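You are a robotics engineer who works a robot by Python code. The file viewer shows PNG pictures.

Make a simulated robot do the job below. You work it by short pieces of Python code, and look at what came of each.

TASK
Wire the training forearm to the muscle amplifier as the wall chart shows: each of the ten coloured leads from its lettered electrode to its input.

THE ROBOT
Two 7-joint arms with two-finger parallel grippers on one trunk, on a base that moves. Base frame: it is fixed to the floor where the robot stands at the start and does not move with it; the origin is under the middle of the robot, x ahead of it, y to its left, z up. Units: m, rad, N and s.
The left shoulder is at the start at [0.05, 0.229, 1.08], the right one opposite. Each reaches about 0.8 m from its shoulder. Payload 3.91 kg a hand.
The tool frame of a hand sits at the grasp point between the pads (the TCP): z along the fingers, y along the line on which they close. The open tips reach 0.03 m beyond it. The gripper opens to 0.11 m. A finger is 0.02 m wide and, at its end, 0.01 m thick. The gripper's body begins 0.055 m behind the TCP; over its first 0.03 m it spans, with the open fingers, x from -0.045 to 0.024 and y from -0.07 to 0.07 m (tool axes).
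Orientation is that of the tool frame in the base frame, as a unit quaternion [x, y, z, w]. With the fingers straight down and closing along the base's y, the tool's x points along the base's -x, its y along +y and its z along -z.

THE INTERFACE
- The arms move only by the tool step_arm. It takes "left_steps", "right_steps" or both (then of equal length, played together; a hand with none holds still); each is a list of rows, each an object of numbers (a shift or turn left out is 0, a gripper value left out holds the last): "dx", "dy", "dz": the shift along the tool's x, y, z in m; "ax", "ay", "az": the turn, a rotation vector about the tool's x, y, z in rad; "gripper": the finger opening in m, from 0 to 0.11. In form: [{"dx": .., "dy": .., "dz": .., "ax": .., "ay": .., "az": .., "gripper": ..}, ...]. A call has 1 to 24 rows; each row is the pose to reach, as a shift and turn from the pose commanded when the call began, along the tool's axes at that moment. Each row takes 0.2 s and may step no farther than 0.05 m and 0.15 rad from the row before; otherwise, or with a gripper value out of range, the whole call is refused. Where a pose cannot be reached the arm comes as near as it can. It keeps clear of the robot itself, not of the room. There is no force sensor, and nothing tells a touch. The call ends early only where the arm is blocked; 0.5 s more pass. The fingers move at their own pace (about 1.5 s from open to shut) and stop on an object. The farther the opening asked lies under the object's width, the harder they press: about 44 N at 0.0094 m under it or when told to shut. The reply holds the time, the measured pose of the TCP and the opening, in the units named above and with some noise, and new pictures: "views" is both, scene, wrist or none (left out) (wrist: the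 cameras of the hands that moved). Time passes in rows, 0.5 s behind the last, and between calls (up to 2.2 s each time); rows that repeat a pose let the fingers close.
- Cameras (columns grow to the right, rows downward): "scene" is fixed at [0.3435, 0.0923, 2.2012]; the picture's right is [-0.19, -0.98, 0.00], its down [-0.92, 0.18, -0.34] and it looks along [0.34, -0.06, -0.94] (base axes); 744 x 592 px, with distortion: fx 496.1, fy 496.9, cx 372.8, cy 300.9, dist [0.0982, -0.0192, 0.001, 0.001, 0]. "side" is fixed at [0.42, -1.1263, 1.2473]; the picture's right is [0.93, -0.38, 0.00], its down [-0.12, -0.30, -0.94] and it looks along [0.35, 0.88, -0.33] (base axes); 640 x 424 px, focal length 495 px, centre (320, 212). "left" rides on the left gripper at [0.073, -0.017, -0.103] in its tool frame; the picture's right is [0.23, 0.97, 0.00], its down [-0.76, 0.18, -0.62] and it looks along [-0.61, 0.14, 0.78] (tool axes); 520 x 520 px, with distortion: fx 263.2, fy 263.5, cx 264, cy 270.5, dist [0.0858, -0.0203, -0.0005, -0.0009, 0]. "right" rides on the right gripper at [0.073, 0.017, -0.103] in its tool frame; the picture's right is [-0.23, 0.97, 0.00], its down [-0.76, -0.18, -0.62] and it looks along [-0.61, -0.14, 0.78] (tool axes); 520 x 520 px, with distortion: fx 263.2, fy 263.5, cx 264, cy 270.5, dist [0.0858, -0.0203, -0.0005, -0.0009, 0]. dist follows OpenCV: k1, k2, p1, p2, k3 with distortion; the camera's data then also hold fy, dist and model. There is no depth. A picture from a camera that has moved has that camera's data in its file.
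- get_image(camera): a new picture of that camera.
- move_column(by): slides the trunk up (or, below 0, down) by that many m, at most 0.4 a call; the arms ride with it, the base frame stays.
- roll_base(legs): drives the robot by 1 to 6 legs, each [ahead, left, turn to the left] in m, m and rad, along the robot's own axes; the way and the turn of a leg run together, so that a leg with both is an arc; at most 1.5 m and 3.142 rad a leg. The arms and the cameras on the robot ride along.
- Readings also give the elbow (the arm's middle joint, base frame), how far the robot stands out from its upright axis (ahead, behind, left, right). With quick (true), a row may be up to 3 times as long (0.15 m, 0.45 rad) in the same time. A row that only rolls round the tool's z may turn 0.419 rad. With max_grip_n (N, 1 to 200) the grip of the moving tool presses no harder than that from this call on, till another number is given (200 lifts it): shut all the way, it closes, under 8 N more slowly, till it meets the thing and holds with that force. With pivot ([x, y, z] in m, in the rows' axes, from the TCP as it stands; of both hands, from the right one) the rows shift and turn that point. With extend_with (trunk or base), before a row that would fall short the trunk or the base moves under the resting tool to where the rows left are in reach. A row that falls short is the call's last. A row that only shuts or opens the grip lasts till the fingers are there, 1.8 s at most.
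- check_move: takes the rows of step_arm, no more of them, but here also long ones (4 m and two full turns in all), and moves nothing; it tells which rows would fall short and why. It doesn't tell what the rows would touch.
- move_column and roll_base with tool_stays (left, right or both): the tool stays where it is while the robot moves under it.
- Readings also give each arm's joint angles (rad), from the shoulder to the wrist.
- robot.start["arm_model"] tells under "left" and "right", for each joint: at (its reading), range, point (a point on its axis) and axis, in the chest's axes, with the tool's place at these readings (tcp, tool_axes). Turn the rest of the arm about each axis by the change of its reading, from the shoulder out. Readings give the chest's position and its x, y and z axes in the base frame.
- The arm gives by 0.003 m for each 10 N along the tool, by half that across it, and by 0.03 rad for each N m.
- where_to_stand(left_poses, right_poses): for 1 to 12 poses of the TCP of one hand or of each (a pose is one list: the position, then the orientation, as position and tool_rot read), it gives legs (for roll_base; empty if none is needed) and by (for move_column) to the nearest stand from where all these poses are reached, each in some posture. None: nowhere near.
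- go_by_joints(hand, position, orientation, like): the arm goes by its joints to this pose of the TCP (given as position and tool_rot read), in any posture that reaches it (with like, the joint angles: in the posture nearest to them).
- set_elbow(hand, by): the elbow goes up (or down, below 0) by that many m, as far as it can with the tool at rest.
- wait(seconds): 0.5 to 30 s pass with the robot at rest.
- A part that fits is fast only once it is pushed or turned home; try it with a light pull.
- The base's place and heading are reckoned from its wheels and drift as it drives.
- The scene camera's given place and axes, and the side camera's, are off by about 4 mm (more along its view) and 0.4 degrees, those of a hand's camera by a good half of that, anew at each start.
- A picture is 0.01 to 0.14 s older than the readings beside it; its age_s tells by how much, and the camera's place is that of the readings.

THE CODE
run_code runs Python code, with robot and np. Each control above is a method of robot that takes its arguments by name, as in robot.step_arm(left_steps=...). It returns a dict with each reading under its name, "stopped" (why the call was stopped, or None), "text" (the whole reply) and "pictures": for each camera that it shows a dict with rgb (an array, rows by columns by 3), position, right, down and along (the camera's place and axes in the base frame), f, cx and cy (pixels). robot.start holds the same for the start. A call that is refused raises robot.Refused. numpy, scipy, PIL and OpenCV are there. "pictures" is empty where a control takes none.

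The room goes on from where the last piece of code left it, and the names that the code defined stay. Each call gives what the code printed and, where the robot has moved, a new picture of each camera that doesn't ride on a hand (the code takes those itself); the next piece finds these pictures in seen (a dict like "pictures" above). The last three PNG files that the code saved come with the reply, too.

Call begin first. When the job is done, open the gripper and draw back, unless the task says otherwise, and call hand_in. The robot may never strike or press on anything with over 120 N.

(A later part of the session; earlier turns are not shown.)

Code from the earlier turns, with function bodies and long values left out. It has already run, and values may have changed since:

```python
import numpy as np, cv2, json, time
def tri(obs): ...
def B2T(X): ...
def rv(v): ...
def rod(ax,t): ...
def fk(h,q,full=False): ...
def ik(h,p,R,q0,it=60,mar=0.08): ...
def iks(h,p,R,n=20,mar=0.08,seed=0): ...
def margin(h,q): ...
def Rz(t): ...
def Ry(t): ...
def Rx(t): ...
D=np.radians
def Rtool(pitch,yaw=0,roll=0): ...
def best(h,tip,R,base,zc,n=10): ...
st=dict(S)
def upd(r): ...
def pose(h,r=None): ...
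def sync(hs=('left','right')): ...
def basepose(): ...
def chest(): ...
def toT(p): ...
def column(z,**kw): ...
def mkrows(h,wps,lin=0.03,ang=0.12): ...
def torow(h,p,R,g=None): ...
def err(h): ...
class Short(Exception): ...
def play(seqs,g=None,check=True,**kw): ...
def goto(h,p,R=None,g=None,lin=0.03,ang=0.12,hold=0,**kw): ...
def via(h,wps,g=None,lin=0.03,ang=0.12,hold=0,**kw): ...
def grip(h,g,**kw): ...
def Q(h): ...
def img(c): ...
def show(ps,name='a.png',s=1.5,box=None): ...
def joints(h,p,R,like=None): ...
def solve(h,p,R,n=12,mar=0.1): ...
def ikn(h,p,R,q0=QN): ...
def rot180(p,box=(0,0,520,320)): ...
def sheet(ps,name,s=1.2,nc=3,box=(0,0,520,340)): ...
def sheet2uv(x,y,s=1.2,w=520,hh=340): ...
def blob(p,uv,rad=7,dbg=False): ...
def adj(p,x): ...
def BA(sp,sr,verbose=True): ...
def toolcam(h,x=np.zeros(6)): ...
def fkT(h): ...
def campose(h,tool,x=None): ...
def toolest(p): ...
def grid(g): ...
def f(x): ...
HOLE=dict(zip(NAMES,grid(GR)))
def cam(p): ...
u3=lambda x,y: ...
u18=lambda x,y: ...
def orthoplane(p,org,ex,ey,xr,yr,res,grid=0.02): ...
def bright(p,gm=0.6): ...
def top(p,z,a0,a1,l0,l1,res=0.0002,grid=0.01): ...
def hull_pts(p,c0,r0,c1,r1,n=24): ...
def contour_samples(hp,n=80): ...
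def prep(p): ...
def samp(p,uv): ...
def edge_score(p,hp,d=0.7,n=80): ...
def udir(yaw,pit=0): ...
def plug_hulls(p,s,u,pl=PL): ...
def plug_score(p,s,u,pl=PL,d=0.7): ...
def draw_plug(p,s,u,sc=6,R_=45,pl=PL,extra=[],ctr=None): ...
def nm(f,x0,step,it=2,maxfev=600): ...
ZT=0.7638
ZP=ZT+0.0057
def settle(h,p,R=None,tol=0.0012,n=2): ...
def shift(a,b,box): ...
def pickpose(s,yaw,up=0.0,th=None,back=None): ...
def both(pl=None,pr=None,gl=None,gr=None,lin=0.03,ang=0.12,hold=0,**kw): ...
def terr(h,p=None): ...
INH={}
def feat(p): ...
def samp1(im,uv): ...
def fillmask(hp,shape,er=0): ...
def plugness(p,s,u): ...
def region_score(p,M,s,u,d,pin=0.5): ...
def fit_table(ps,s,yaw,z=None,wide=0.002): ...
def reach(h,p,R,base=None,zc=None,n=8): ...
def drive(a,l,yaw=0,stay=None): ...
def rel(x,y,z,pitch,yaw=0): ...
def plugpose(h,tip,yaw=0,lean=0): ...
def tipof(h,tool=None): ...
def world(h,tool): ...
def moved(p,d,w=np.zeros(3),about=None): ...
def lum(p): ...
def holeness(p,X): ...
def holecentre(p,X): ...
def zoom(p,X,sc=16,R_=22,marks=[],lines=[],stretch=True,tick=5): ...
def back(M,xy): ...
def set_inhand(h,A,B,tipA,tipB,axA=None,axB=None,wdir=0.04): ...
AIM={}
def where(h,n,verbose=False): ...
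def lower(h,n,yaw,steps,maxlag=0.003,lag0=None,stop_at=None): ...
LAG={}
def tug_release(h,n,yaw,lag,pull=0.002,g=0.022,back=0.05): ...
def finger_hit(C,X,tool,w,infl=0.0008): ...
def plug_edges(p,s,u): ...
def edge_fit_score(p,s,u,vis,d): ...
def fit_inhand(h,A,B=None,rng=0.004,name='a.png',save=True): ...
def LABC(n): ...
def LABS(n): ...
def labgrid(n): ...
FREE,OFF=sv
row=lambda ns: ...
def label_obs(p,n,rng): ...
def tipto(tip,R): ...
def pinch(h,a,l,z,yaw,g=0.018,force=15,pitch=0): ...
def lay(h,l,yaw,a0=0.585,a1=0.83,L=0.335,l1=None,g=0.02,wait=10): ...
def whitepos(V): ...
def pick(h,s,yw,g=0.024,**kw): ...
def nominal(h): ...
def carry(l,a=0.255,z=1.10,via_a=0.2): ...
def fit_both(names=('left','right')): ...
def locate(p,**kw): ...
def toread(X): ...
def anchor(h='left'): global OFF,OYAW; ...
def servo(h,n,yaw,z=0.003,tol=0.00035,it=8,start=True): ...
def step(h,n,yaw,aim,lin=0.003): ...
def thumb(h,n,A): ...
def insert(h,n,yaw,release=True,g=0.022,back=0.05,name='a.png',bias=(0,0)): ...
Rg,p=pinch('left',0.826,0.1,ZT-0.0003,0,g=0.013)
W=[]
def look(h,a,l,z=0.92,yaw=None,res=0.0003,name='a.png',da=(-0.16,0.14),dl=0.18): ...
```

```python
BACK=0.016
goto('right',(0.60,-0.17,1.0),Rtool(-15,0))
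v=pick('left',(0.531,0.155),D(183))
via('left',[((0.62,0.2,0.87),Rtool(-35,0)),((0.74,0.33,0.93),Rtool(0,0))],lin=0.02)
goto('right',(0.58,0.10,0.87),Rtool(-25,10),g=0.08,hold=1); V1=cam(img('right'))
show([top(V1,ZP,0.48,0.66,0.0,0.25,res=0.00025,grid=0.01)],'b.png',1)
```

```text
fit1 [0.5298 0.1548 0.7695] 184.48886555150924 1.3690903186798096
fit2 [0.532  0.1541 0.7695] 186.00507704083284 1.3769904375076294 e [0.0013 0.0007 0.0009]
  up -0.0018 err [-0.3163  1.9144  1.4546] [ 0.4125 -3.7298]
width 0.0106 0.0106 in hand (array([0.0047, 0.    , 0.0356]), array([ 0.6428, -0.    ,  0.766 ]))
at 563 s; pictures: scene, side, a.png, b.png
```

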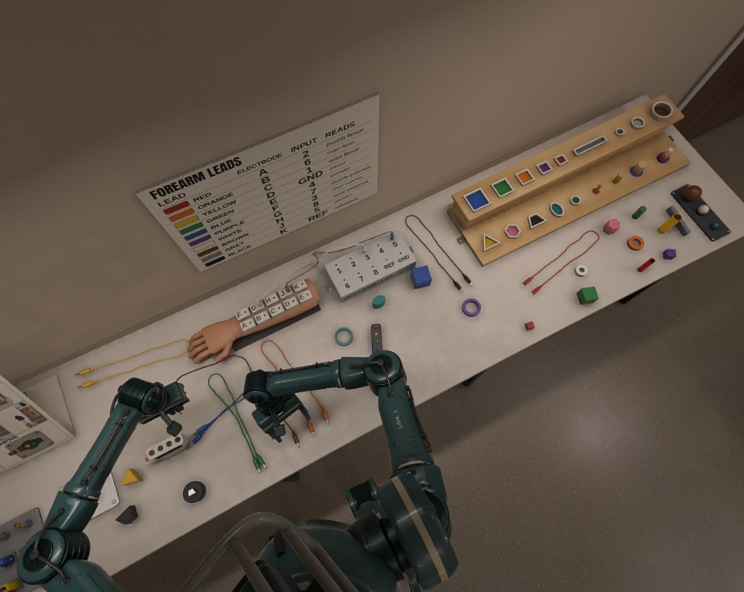

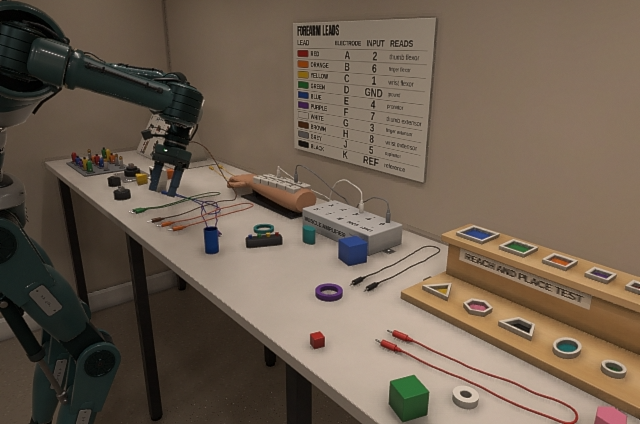

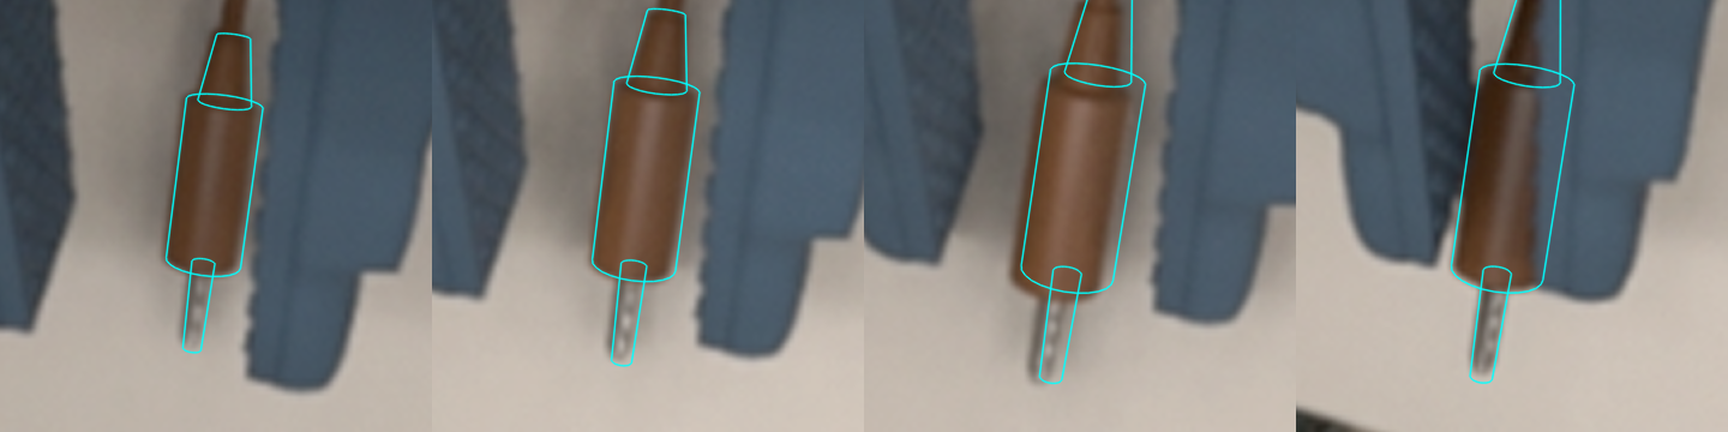

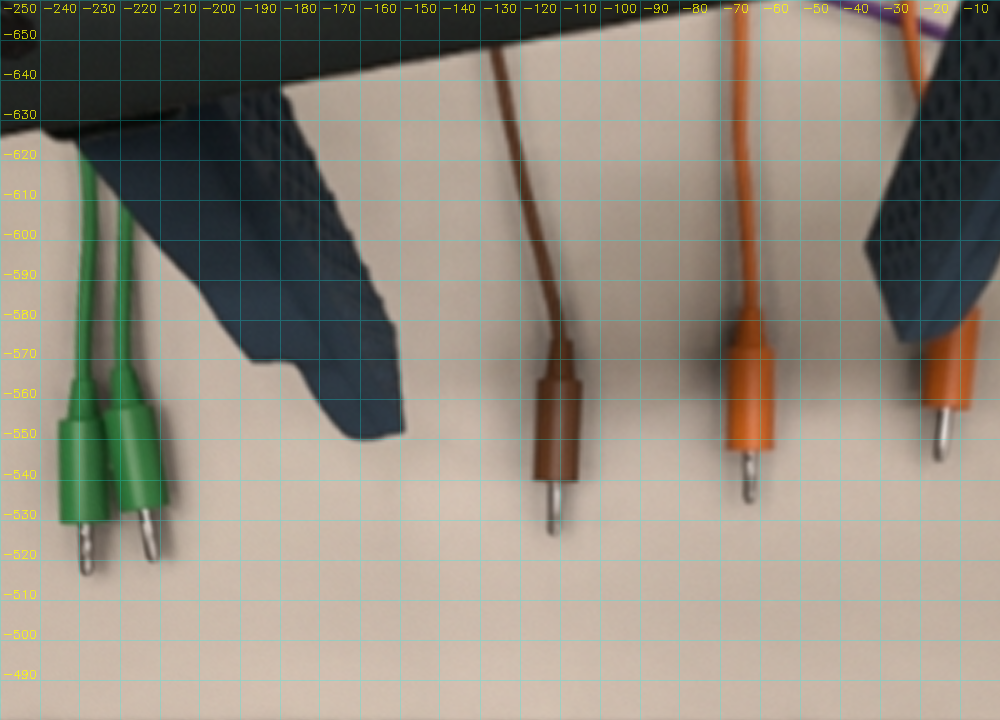

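```python
def to_sockets(nl,nr,l=None):
    l=(HOLE[nl][1]+HOLE[nr][1])/2 if l is None else l
    carry(l)
    for h in INH: nominal(h)
    ll,lr=HOLE[nl][1]+0.02,HOLE[nr][1]-0.02
    both(plugpose('left',(0.975,ll,1.10),0),plugpose('right',(0.975,lr,1.10),0),lin=0.02,hold=3)
    both(plugpose('left',(0.99,ll,0.93),0),plugpose('right',(0.99,lr,0.91),0),lin=0.015,hold=1)
def mutual(z=0.89,a=0.875):
    both(plugpose('left',(0.89,0.0,0.935),-20),plugpose('right',(0.90,-0.26,0.92),20),lin=0.015)
    both(plugpose('left',(a,-0.075,z),-45),plugpose('right',(a,-0.185,z-0.01),45),lin=0.015,hold=2)
    anchor('left'); return fit_both()
v=pick('right',(0.540,0.111),D(178),back=0.015,name='c.png')
assert 0.0095<st['right_width']<0.0115
goto('right',(0.58,0.08,0.93),Rtool(-15,5),lin=0.02)
both(((0.72,0.33,1.08),Rtool(20,0)),((0.64,0.03,1.08),Rtool(20,0)),lin=0.02)
to_sockets('H','8',l=-0.14)
V=mutual()
```

```text
fit1 [0.5428 0.1108 0.7695] 179.05023571229688 1.3782641887664795
fit2 [0.5421 0.1114 0.7695] 178.72153530738163 1.3748279809951782 e [-0.0009  0.0002  0.0014]
  up -0.002 err [ 0.5045 -0.228  -0.738 ] [-0.6311 -3.2108]
width 0.0106 0.0106 in hand (array([0.004 , 0.    , 0.0348]), array([0.6428, 0.    , 0.766 ]))
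base [ 0.2031 -0.1542  0.0033] 1.2243
base [ 0.26   -0.137   0.0083] 1.2234
  locate left LC LD LE LH LJ LK L1 L2 L6 L7 C D E H K 1 6 7 res 0.37 corr [-1.9  2.   0.4 -1.   0.8  2. ]
OFF [ 0.0013 -0.0082  0.    ] 0.005772545418608291
  locate left LC LD LE LH LJ LK L1 L6 L7 C D E H K 1 6 7 res 0.40 corr [-0.1 -0.1  0.5 -0.8  1.   1.2]
  locate right LE L1 L2 L6 B C D E H K 1 2 6 7 res 0.31 corr [ 1.3 -0.8 -0.7  1.9 -1.1  3. ]
  in hand [ 2.9429  0.1592 38.3064] angle 40.2 0.4 tip change [-1.6679  0.2614  0.6792] score 454
   left finger clearance 2.9, grip depth 3.6
  in hand [ 4.2584 -0.4819 39.3966] angle 40.3 -0.5 tip change [ 0.3097 -0.5984  2.5189] score 468
   right finger clearance 4.6, grip depth 3.8
at 591 s; pictures: scene, side, tmp.png, b.png, a.png
```

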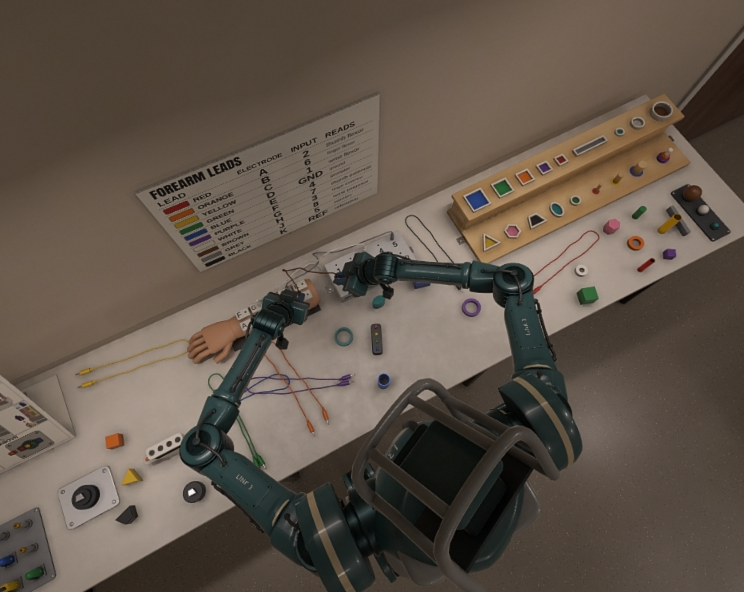

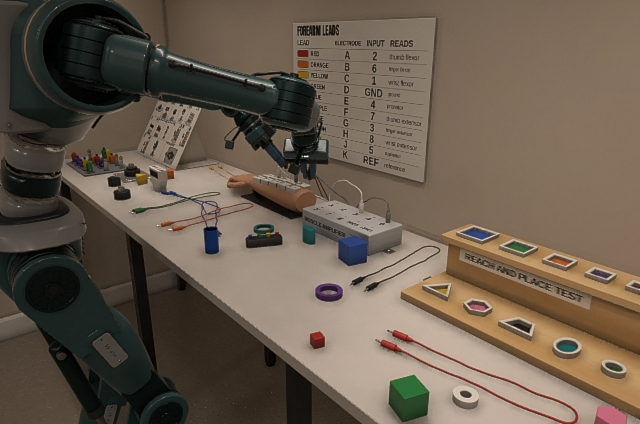

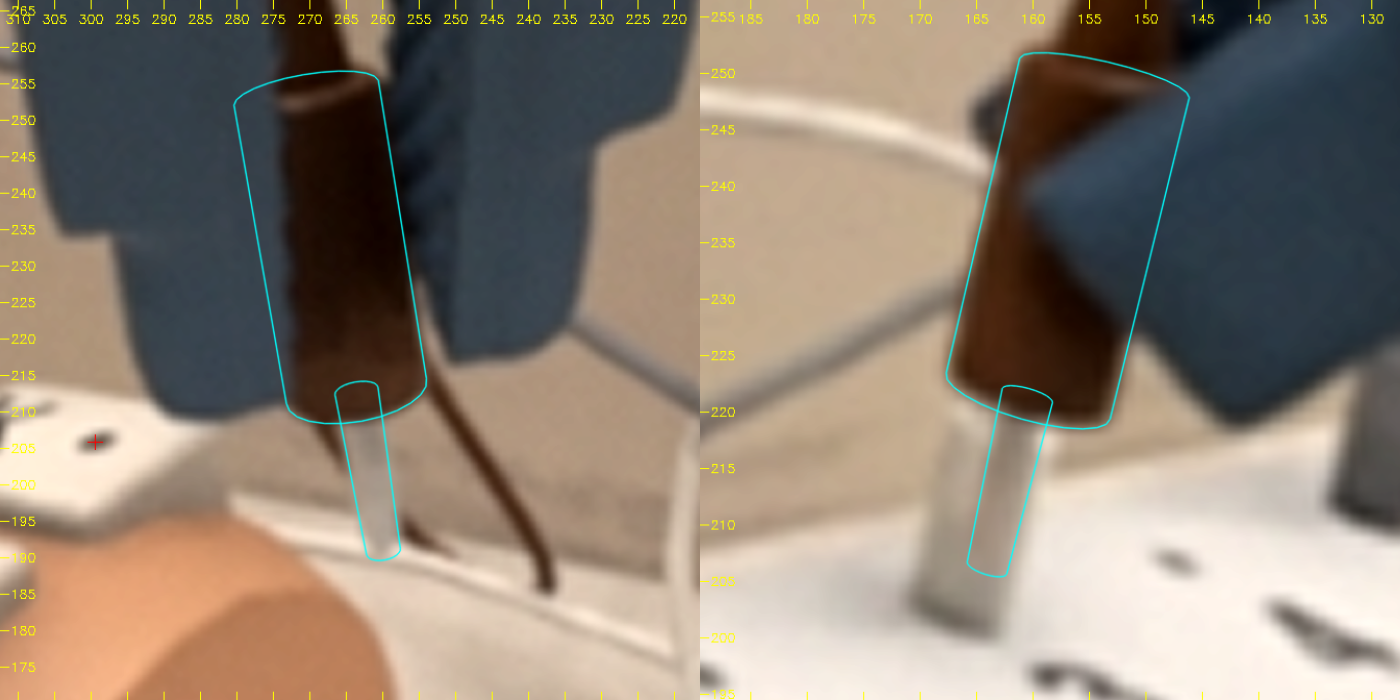

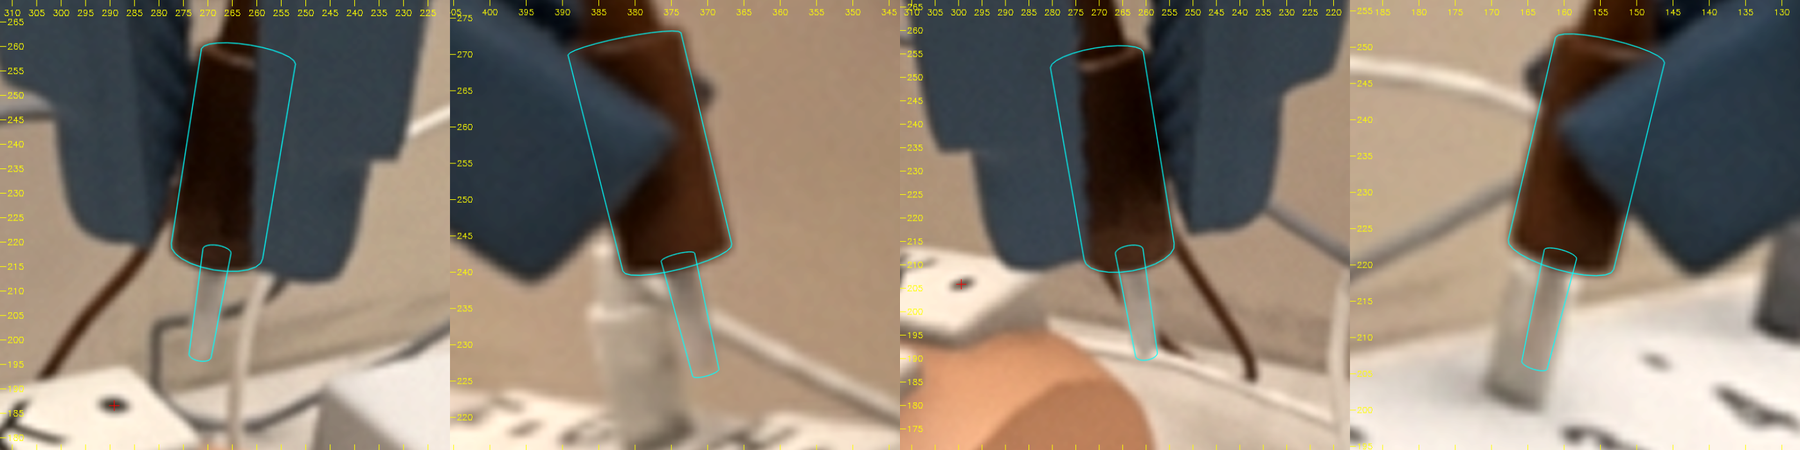

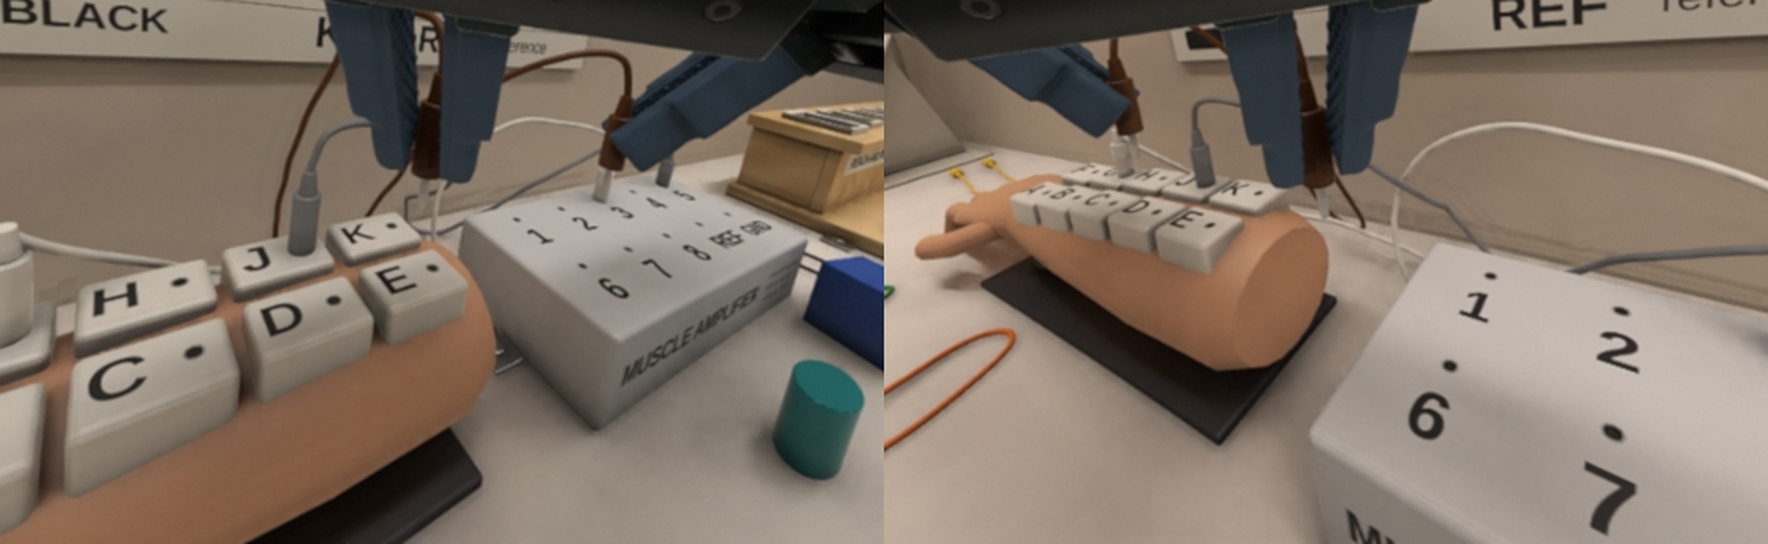

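```python
def insert(h,n,yaw,release=True,g=0.022,back=0.05,name='a.png',bias=(0,0)):
    H=HOLE[n]+[bias[0],bias[1],0]; ims=[]; b3=np.array([bias[0],bias[1],0])
    AIM[h]=toread(H)+[0,0,0.006]; goto(h,*plugpose(h,AIM[h],yaw),lin=0.008,hold=1)
    A,e,u=where(h,n); LAG[h]=e+HOLE[n]-AIM[h]
    for z,gn in((0.005,0.6),(0.004,0.45),(0.003,0.4)):
        A,e,lag=step(h,n,yaw,H-LAG[h]+[0,0,z]); LAG[h]=LAG[h]+gn*lag
        print('  hover',e*1000,len(A['nobs']))
    ims.append(thumb(h,n,A)); FREE.discard(n); ok=False
    for attempt in range(3):
        for z in(0.0012,-0.0006,-0.002,-0.0032,-0.0042,-0.0045):
            A,e,lag=step(h,n,yaw,H-LAG[h]+[0,0,z]); print('  down',e*1000,'lag',lag*1000)
            if e[2]<-0.0026: break
            LAG[h][:2]+=(0.4 if z>-0.001 else 0.7)*lag[:2]
        ims.append(thumb(h,n,A))
        if e[2]<-0.0024: ok=True; break
        A,e,lag=step(h,n,yaw,H-LAG[h]+[0,0,0.003]); LAG[h]=LAG[h]+0.6*lag
    if not ok: FREE.add(n); show(ims,name,1); raise Short('did not enter')
    base=HOLE[n]+np.r_[0.5*e[:2],0]-LAG[h]; z=-0.0045; log=[]
    for k in range(16):
        z0=e[2]; z-=0.003 if k<3 else 0.0015
        A,e,lag=step(h,n,yaw,base+[0,0,z]); log.append('%.1f/%.1f'%(e[2]*1000,lag[2]*1000))
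        if e[2]<-0.013 and z0-e[2]<0.0003 and lag[2]>0.0045: break
        if lag[2]>0.0095 or e[2]<-0.016: break
    print('  push (depth/lag)',' '.join(log),'side',e[:2]*1000)
    ims.append(thumb(h,n,A))
    if e[2]>-0.013 or e[2]<-0.0155:
        step(h,n,yaw,base+[0,0,e[2]-0.002]); show(ims,name,1); raise Short('not home')
    if release:
        tug_release(h,n,yaw,lag,g=g,back=back)
        A=locate(cam(img(h)),verbose=False); s=HOLE[n]; u=np.array([0,0,-1.])
        ims.append(cv2.resize(zoom(A,s-u*0.008,sc=5,R_=32,lines=plug_hulls(A,s,u)[:1],tick=1000)[0],(320,320)))
    show(ims,name,1.2)
def approach(h,n,yaw,front=0.03,z=0.02):
    d=Rz(D(yaw))@np.array([-front,0,0])
    via(h,[plugpose(h,toread(HOLE[n])+d+[0,0,z+0.012],yaw),plugpose(h,toread(HOLE[n])+[0,0,z],yaw)],lin=0.012,hold=1)
    p=img(h); return p
both(plugpose('left',(0.885,-0.01,0.90),-10),plugpose('right',(0.90,-0.26,0.90),15),lin=0.015)
p=approach('left','H',-5); show([rot180(p)],'b.png',2)
insert('left','H',-5)
```

```text
hover [0.5233 0.0933 3.91  ] 17
  hover [-0.0144  0.388   3.627 ] 17
  hover [-0.7196  0.8789  2.5138] 17
  down [-1.3191 -0.0509  0.2393] lag [-1.3191 -0.0509 -0.9607]
  down [-1.0971 -0.0789 -0.9399] lag [-1.0971 -0.0789 -0.3399]
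  down [-0.7914 -0.1397 -1.4588] lag [-0.7914 -0.1397  0.5412]
  down [ 0.0647 -0.0953 -3.2726] lag [ 0.0647 -0.0953 -0.0726]
  push (depth/lag) -6.8/0.7 -7.6/2.9 -9.0/4.5 -10.0/5.0 -12.6/3.9 -13.6/4.4 -14.1/5.4 -14.1/6.9 side [ 0.2429 -0.1491]
  pulled: tip [  0.1817  -0.1424 -14.0721] lag [ 0.1493 -0.0947 -2.0087]
at 606 s; pictures: scene, side, b.png, a.png
```

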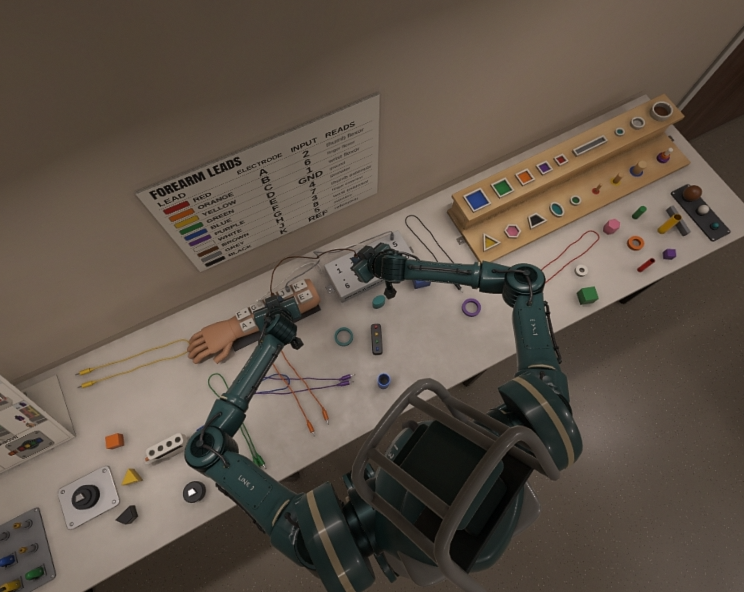

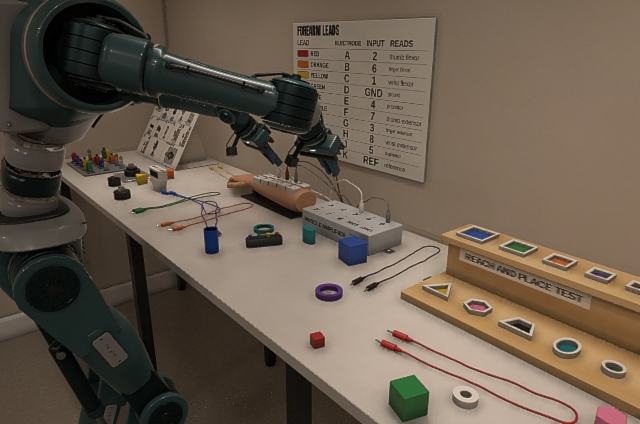

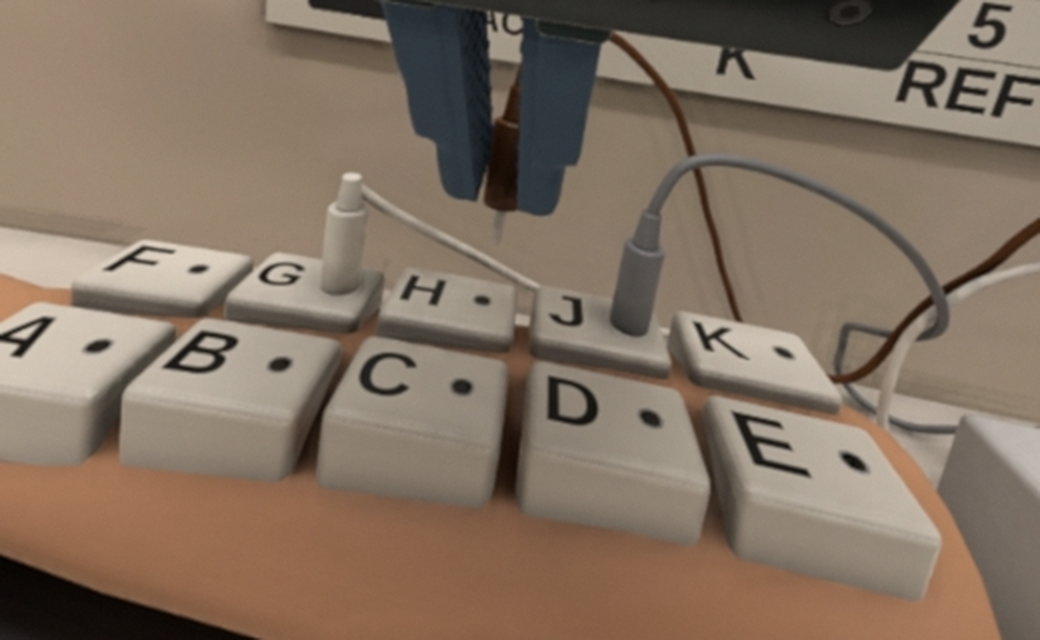

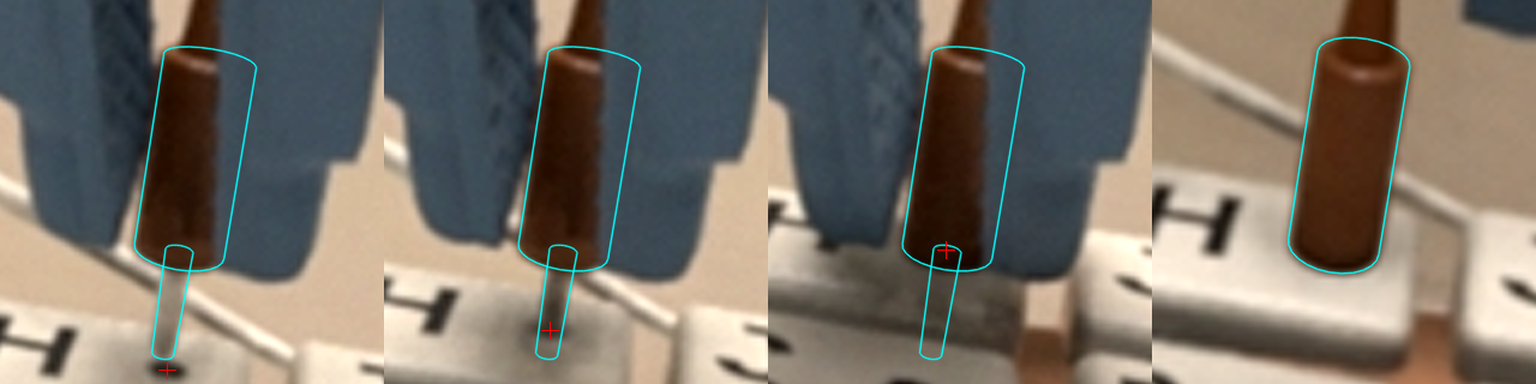

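```python
goto('left',(0.82,0.05,0.95),Rtool(35,-10))
goto('right',*plugpose('right',(0.95,-0.30,0.92),0),lin=0.015)
goto('right',*plugpose('right',toread(HOLE['8'])+[0,0,0.05],0),lin=0.012)
p=approach('right','8',0,front=0.0); anchor('right')
insert('right','8',0)
goto('right',(0.72,-0.34,1.0),Rtool(15,0),g=0.11)
goto('left',(0.90,0.10,0.915),Rtool(40,-40),g=0.11,hold=1); A=img('left')
show([rot180(A),rot180(img('right'))],'b.png',1.8)
goto('left',(0.72,0.1,1.0),Rtool(10,0))
```

```text
locate right L1 L2 L3 L4 L5 L6 L7 L8 LREF LGND 1 2 4 6 7 8 REF GND res 0.33 corr [ 2.  -0.7  0.2  0.3  2.2  1.7]
OFF [-0.0004 -0.0078  0.    ] 0.006609137688680886
  hover [-0.2421 -0.8376  4.5122] 17
  hover [-0.3239 -0.8034  4.4114] 17
  hover [0.1382 0.0457 3.2944] 17
  down [ 0.2295 -0.0863  1.8632] lag [ 0.2295 -0.0863  0.6632]
  down [0.0617 0.0906 0.9677] lag [0.0617 0.0906 1.5677]
  down [ 0.0968  0.9707 -1.3827] lag [0.0968 0.9707 0.6173]
  down [ 0.2125  0.0953 -2.2889] lag [0.2125 0.0953 0.9111]
  down [ 0.4973 -0.1735 -2.9871] lag [ 0.4973 -0.1735  1.2129]
  push (depth/lag) -6.2/1.3 -8.3/2.2 -9.6/3.9 -12.1/2.9 -12.5/4.0 -14.4/3.6 -14.4/5.1 side [ 0.6534 -0.1956]
  pulled: tip [  0.5712  -0.1881 -14.3847] lag [ 0.3225 -0.1014 -1.9871]
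at 630 s; pictures: scene, side, a.png, b.png
```

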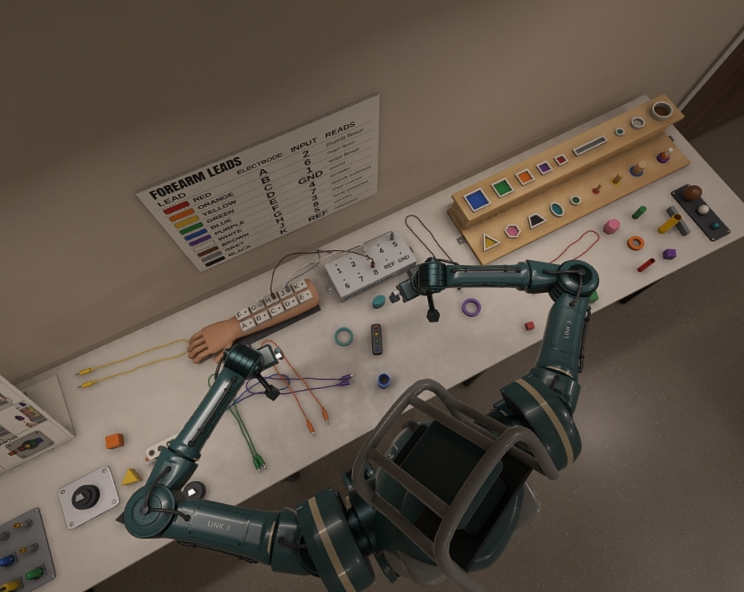

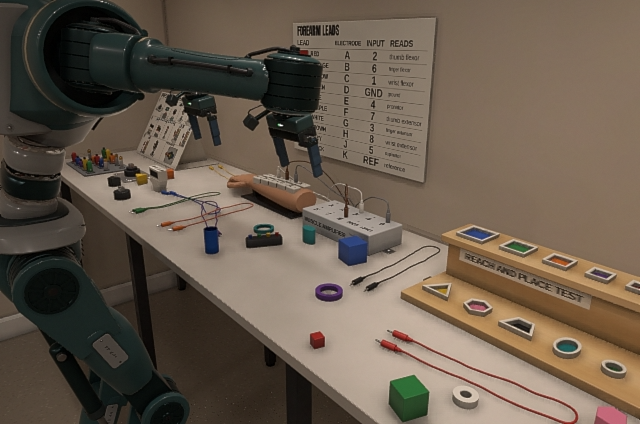

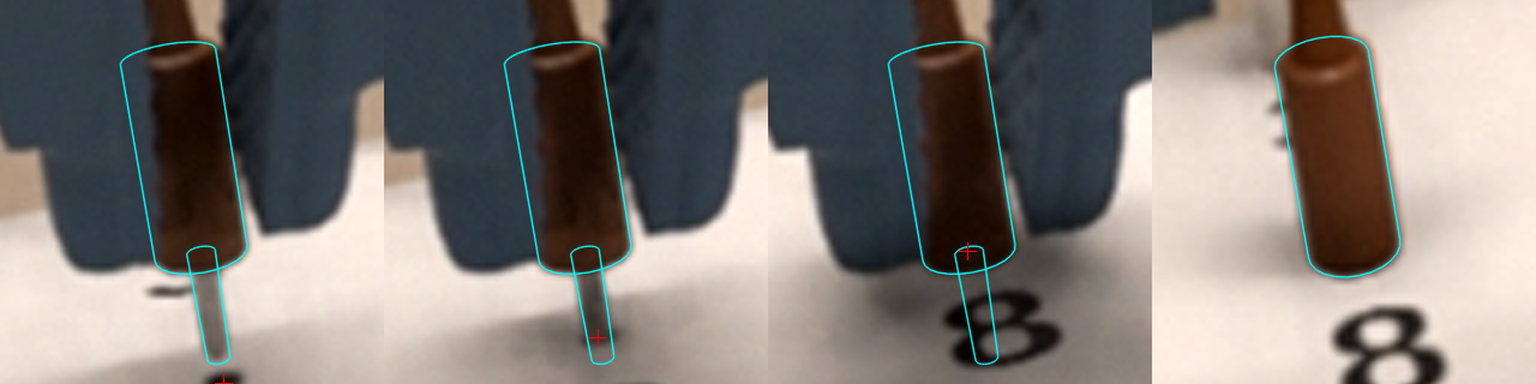

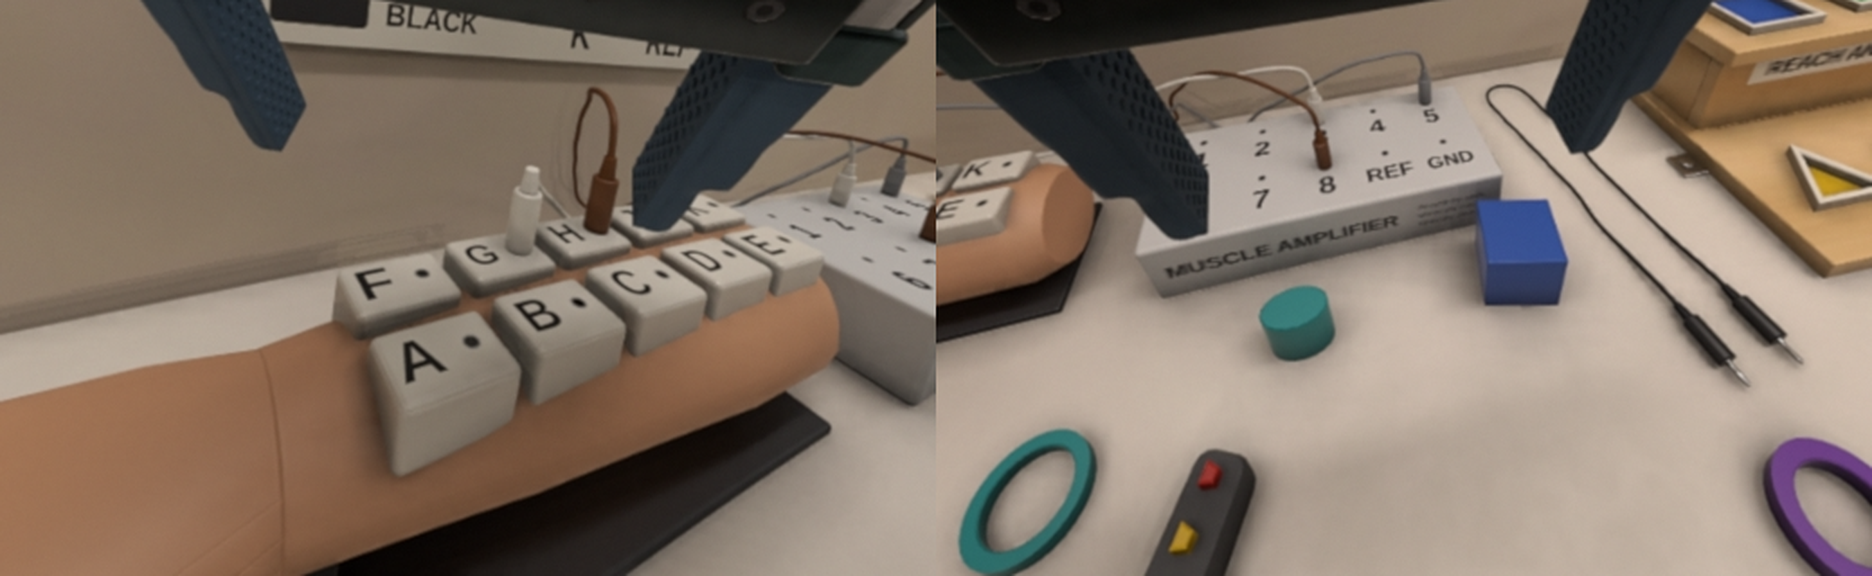

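```python
def tuck(z=1.03): both(rel(0.42,0.22,z,0),rel(0.42,-0.22,z,0),gl=0.11,gr=0.11)
tuck()
drive(0.19,-0.14,0); drive(0.19,0.38,0); drive(0.19,0.38,-45)
column(1.16)
print(pose('left')[0],reach('left',(0.88,0.42,0.92),Rtool(0,-20)),reach('left',tipto((0.95,0.36,ZT),Rtool(0,-90)),Rtool(0,-90)))
goto('left',(0.90,0.42,0.93),Rtool(0,-20),hold=1); V1=cam(img('left'))
show([top(V1,ZT+0.003,0.80,1.1,0.2,0.68,res=0.0003,grid=0.02)],'a.png',1)
```

```text
base [ 0.1833 -0.139   0.0013] 1.2205
base [ 0.1943  0.4037 -0.0017] 1.22
base [ 0.1899  0.3797 -0.7967] 1.22
[0.6406 0.2376 0.9681] [ 1.41  1.26 -1.52  1.32  1.55 -1.46  0.5 ] None
at 644 s; pictures: scene, side, a.png
```

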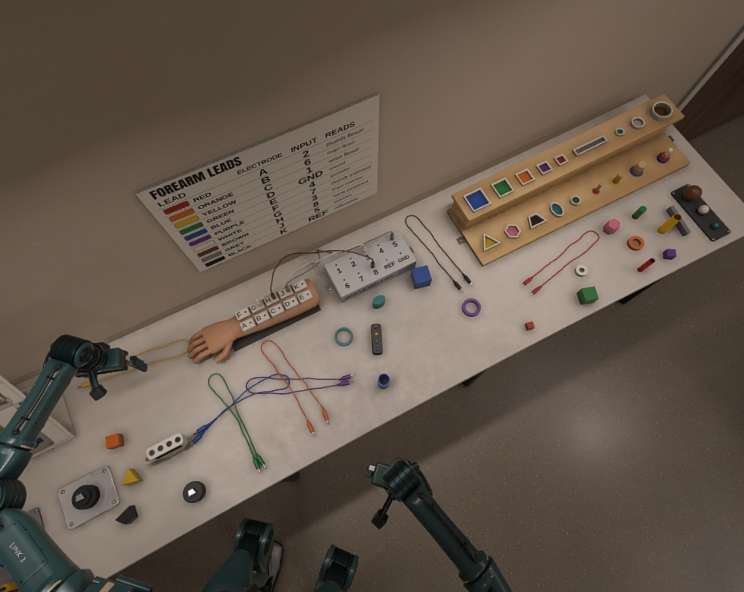

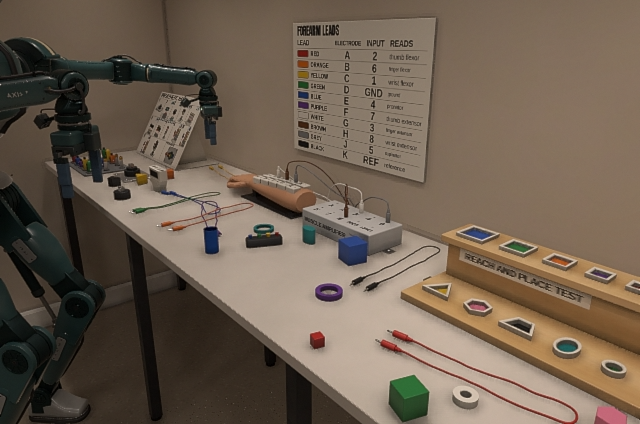

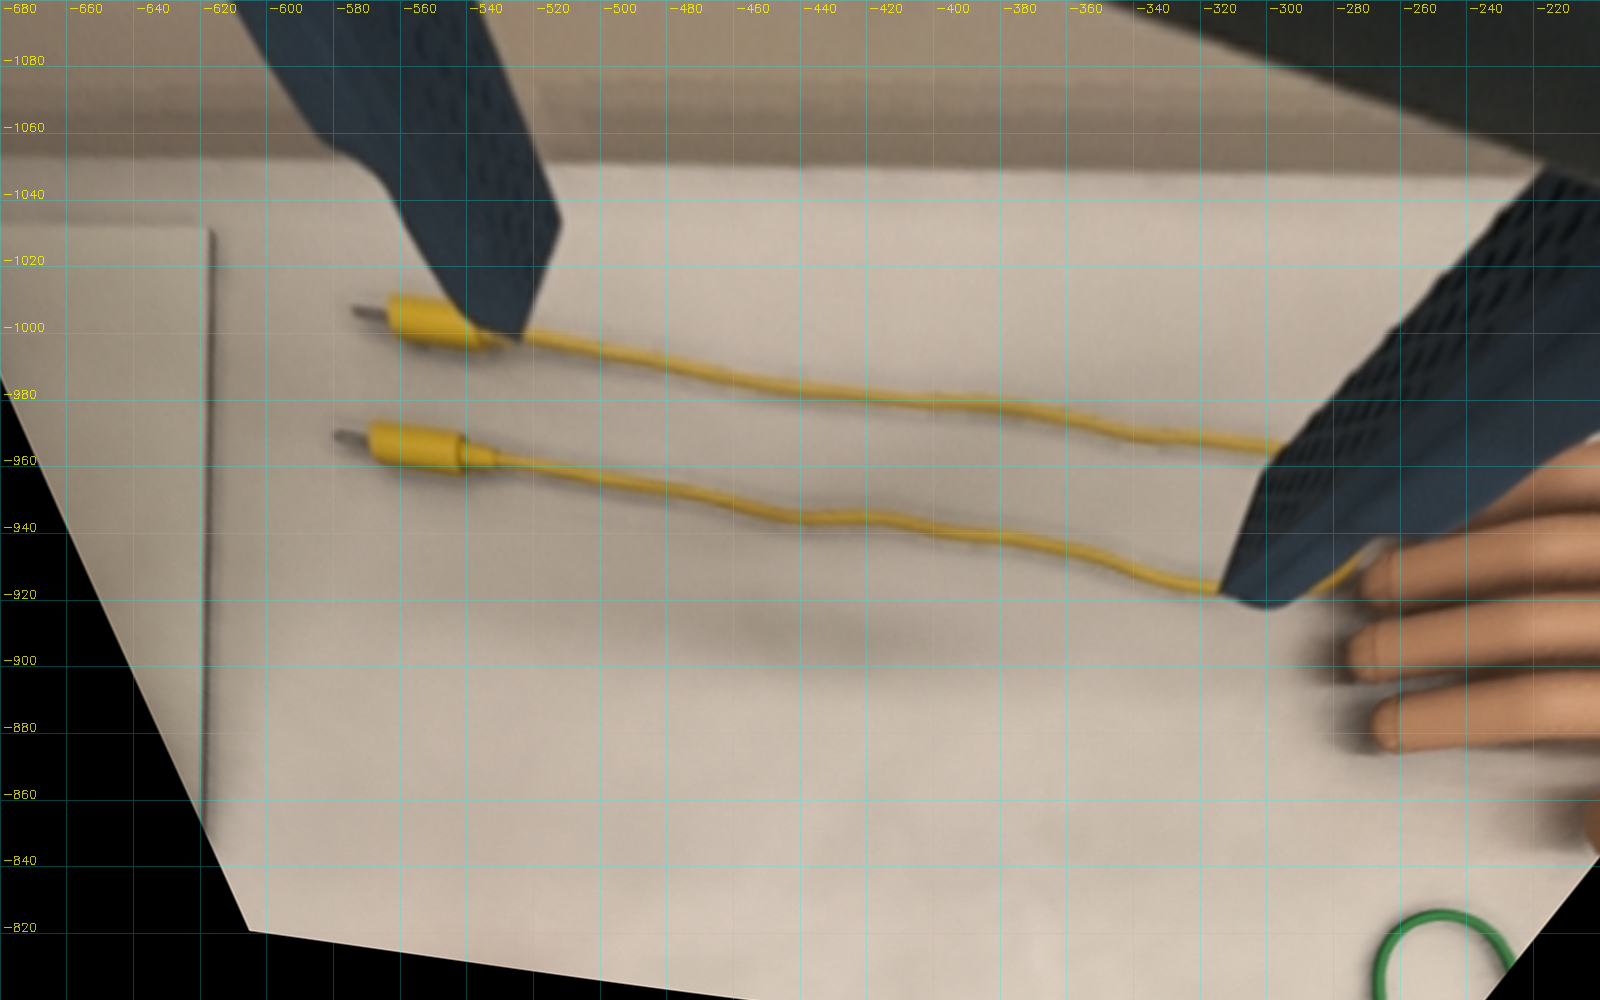

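```python
Rg=Rtool(0,-101)
print(reach('left',tipto((0.926,0.333,ZT),Rg),Rg))
goto('left',(0.90,0.37,0.88),Rtool(0,-95),g=0.018)
Rg,p=pinch('left',0.926,0.333,ZT-0.0005,-101,g=0.018); show([rot180(p)],'b.png',2)
via('left',[(tipto((0.92,0.37,ZT+0.01),Rg),Rg),(tipto((0.885,0.43,ZT+0.015),Rg),Rg),(tipto((0.885,0.43,ZT+0.004),Rg),Rg)],lin=0.01,hold=1)
print(st['left_width']); grip('left',0.02)
goto('left',tipto((0.885,0.43,0.86),Rg))
goto('left',(0.89,0.42,0.93),Rtool(0,-20),g=0.11,hold=1); V1=cam(img('left'))
show([top(V1,ZT+0.003,0.80,1.1,0.2,0.68,res=0.0003,grid=0.02)],'a.png',1)
```

```text
[ 1.19  0.73 -1.47  0.55  1.55 -1.25 -1.16]
err [ 0.0841  1.2441 -0.4   ]
width 0.0017
0.0025
at 660 s; pictures: scene, side, b.png, a.png
```

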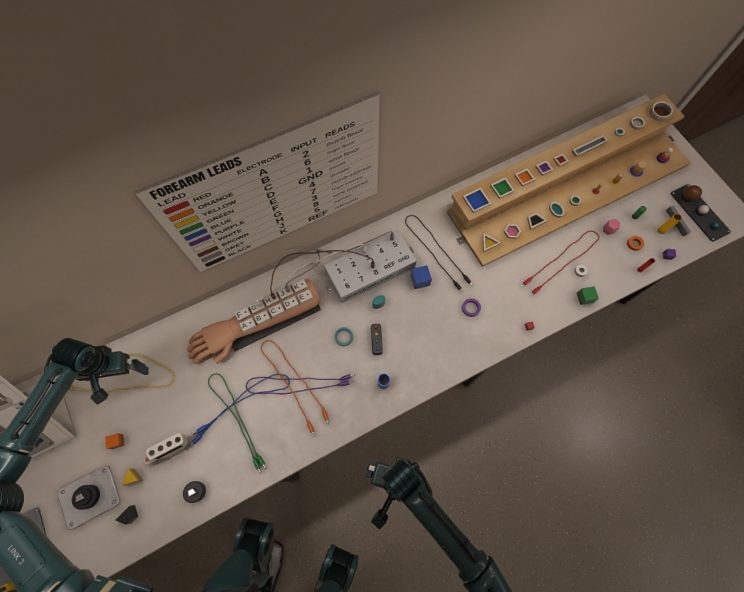

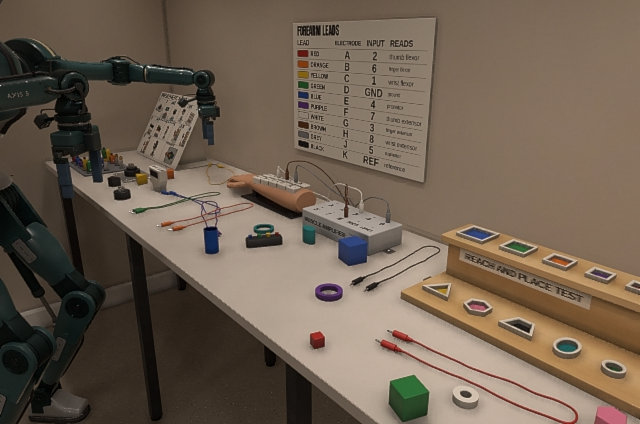

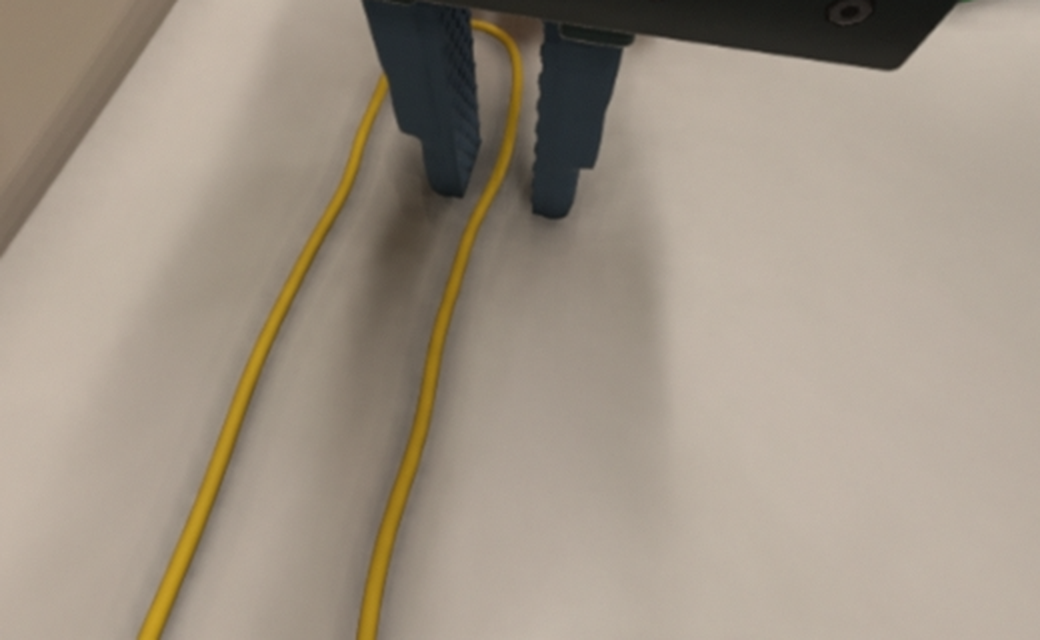

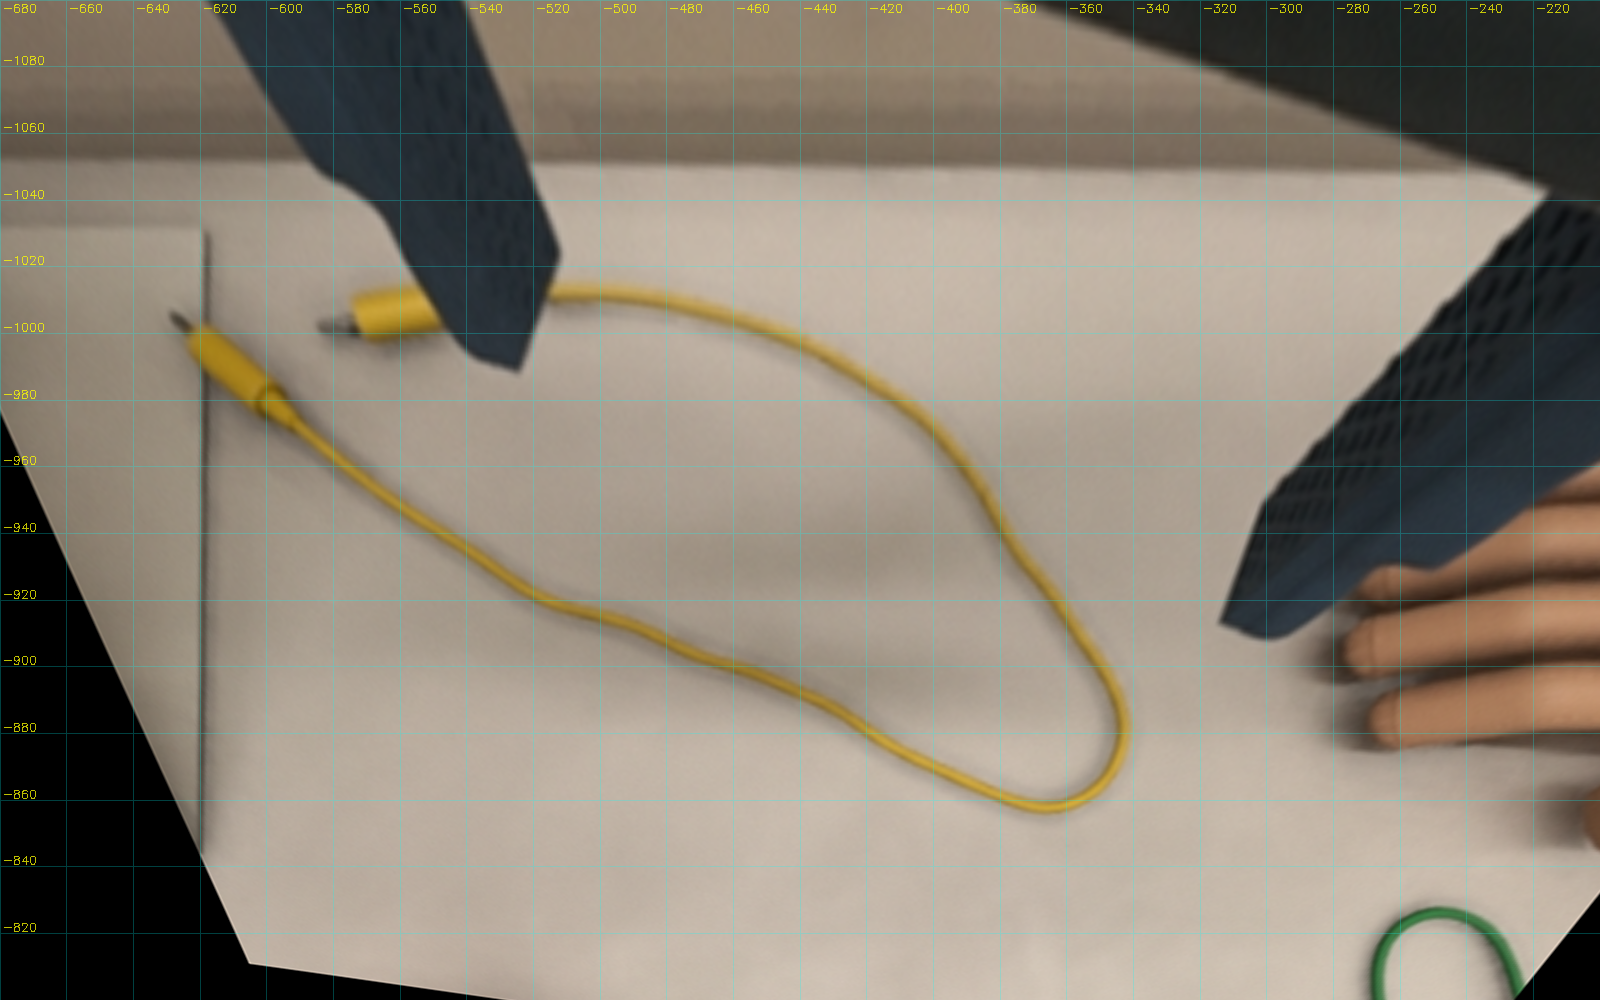

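```python
Rg,p=pinch('left',0.867,0.3475,ZT-0.001,-37,g=0.018)
assert st['left_width']>0.001
via('left',[(tipto((0.865,0.35,0.85),Rg),Rg),(tipto((0.865,0.38,1.0),Rg),Rg),(tipto((0.87,0.42,1.12),Rg),Rg)],lin=0.012,hold=3)
print(st['left_width'])
via('left',[(tipto((0.80,0.25,1.14),Rg),Rg),(tipto((0.66,0.2,1.14),Rg),Rg)],lin=0.012,hold=3)
column(1.22,tool_stays='left')
drive(0.19,0.38,0,stay='left'); drive(0.2,0.15,0,stay='left'); print(pose('left')[0],st['left_width'],Q('left'))
```

```text
err [-0.7996  0.9726  1.8   ]
width 0.0025
0.0028
base [ 0.186   0.3815 -0.1717] 1.2196
base [ 0.1963  0.1552 -0.0017] 1.2188
[0.6567 0.1988 1.1682] 0.0029 [ 1.892  0.344 -1.562  1.531  1.868 -1.698  0.565]
at 696 s; pictures: scene, side
```

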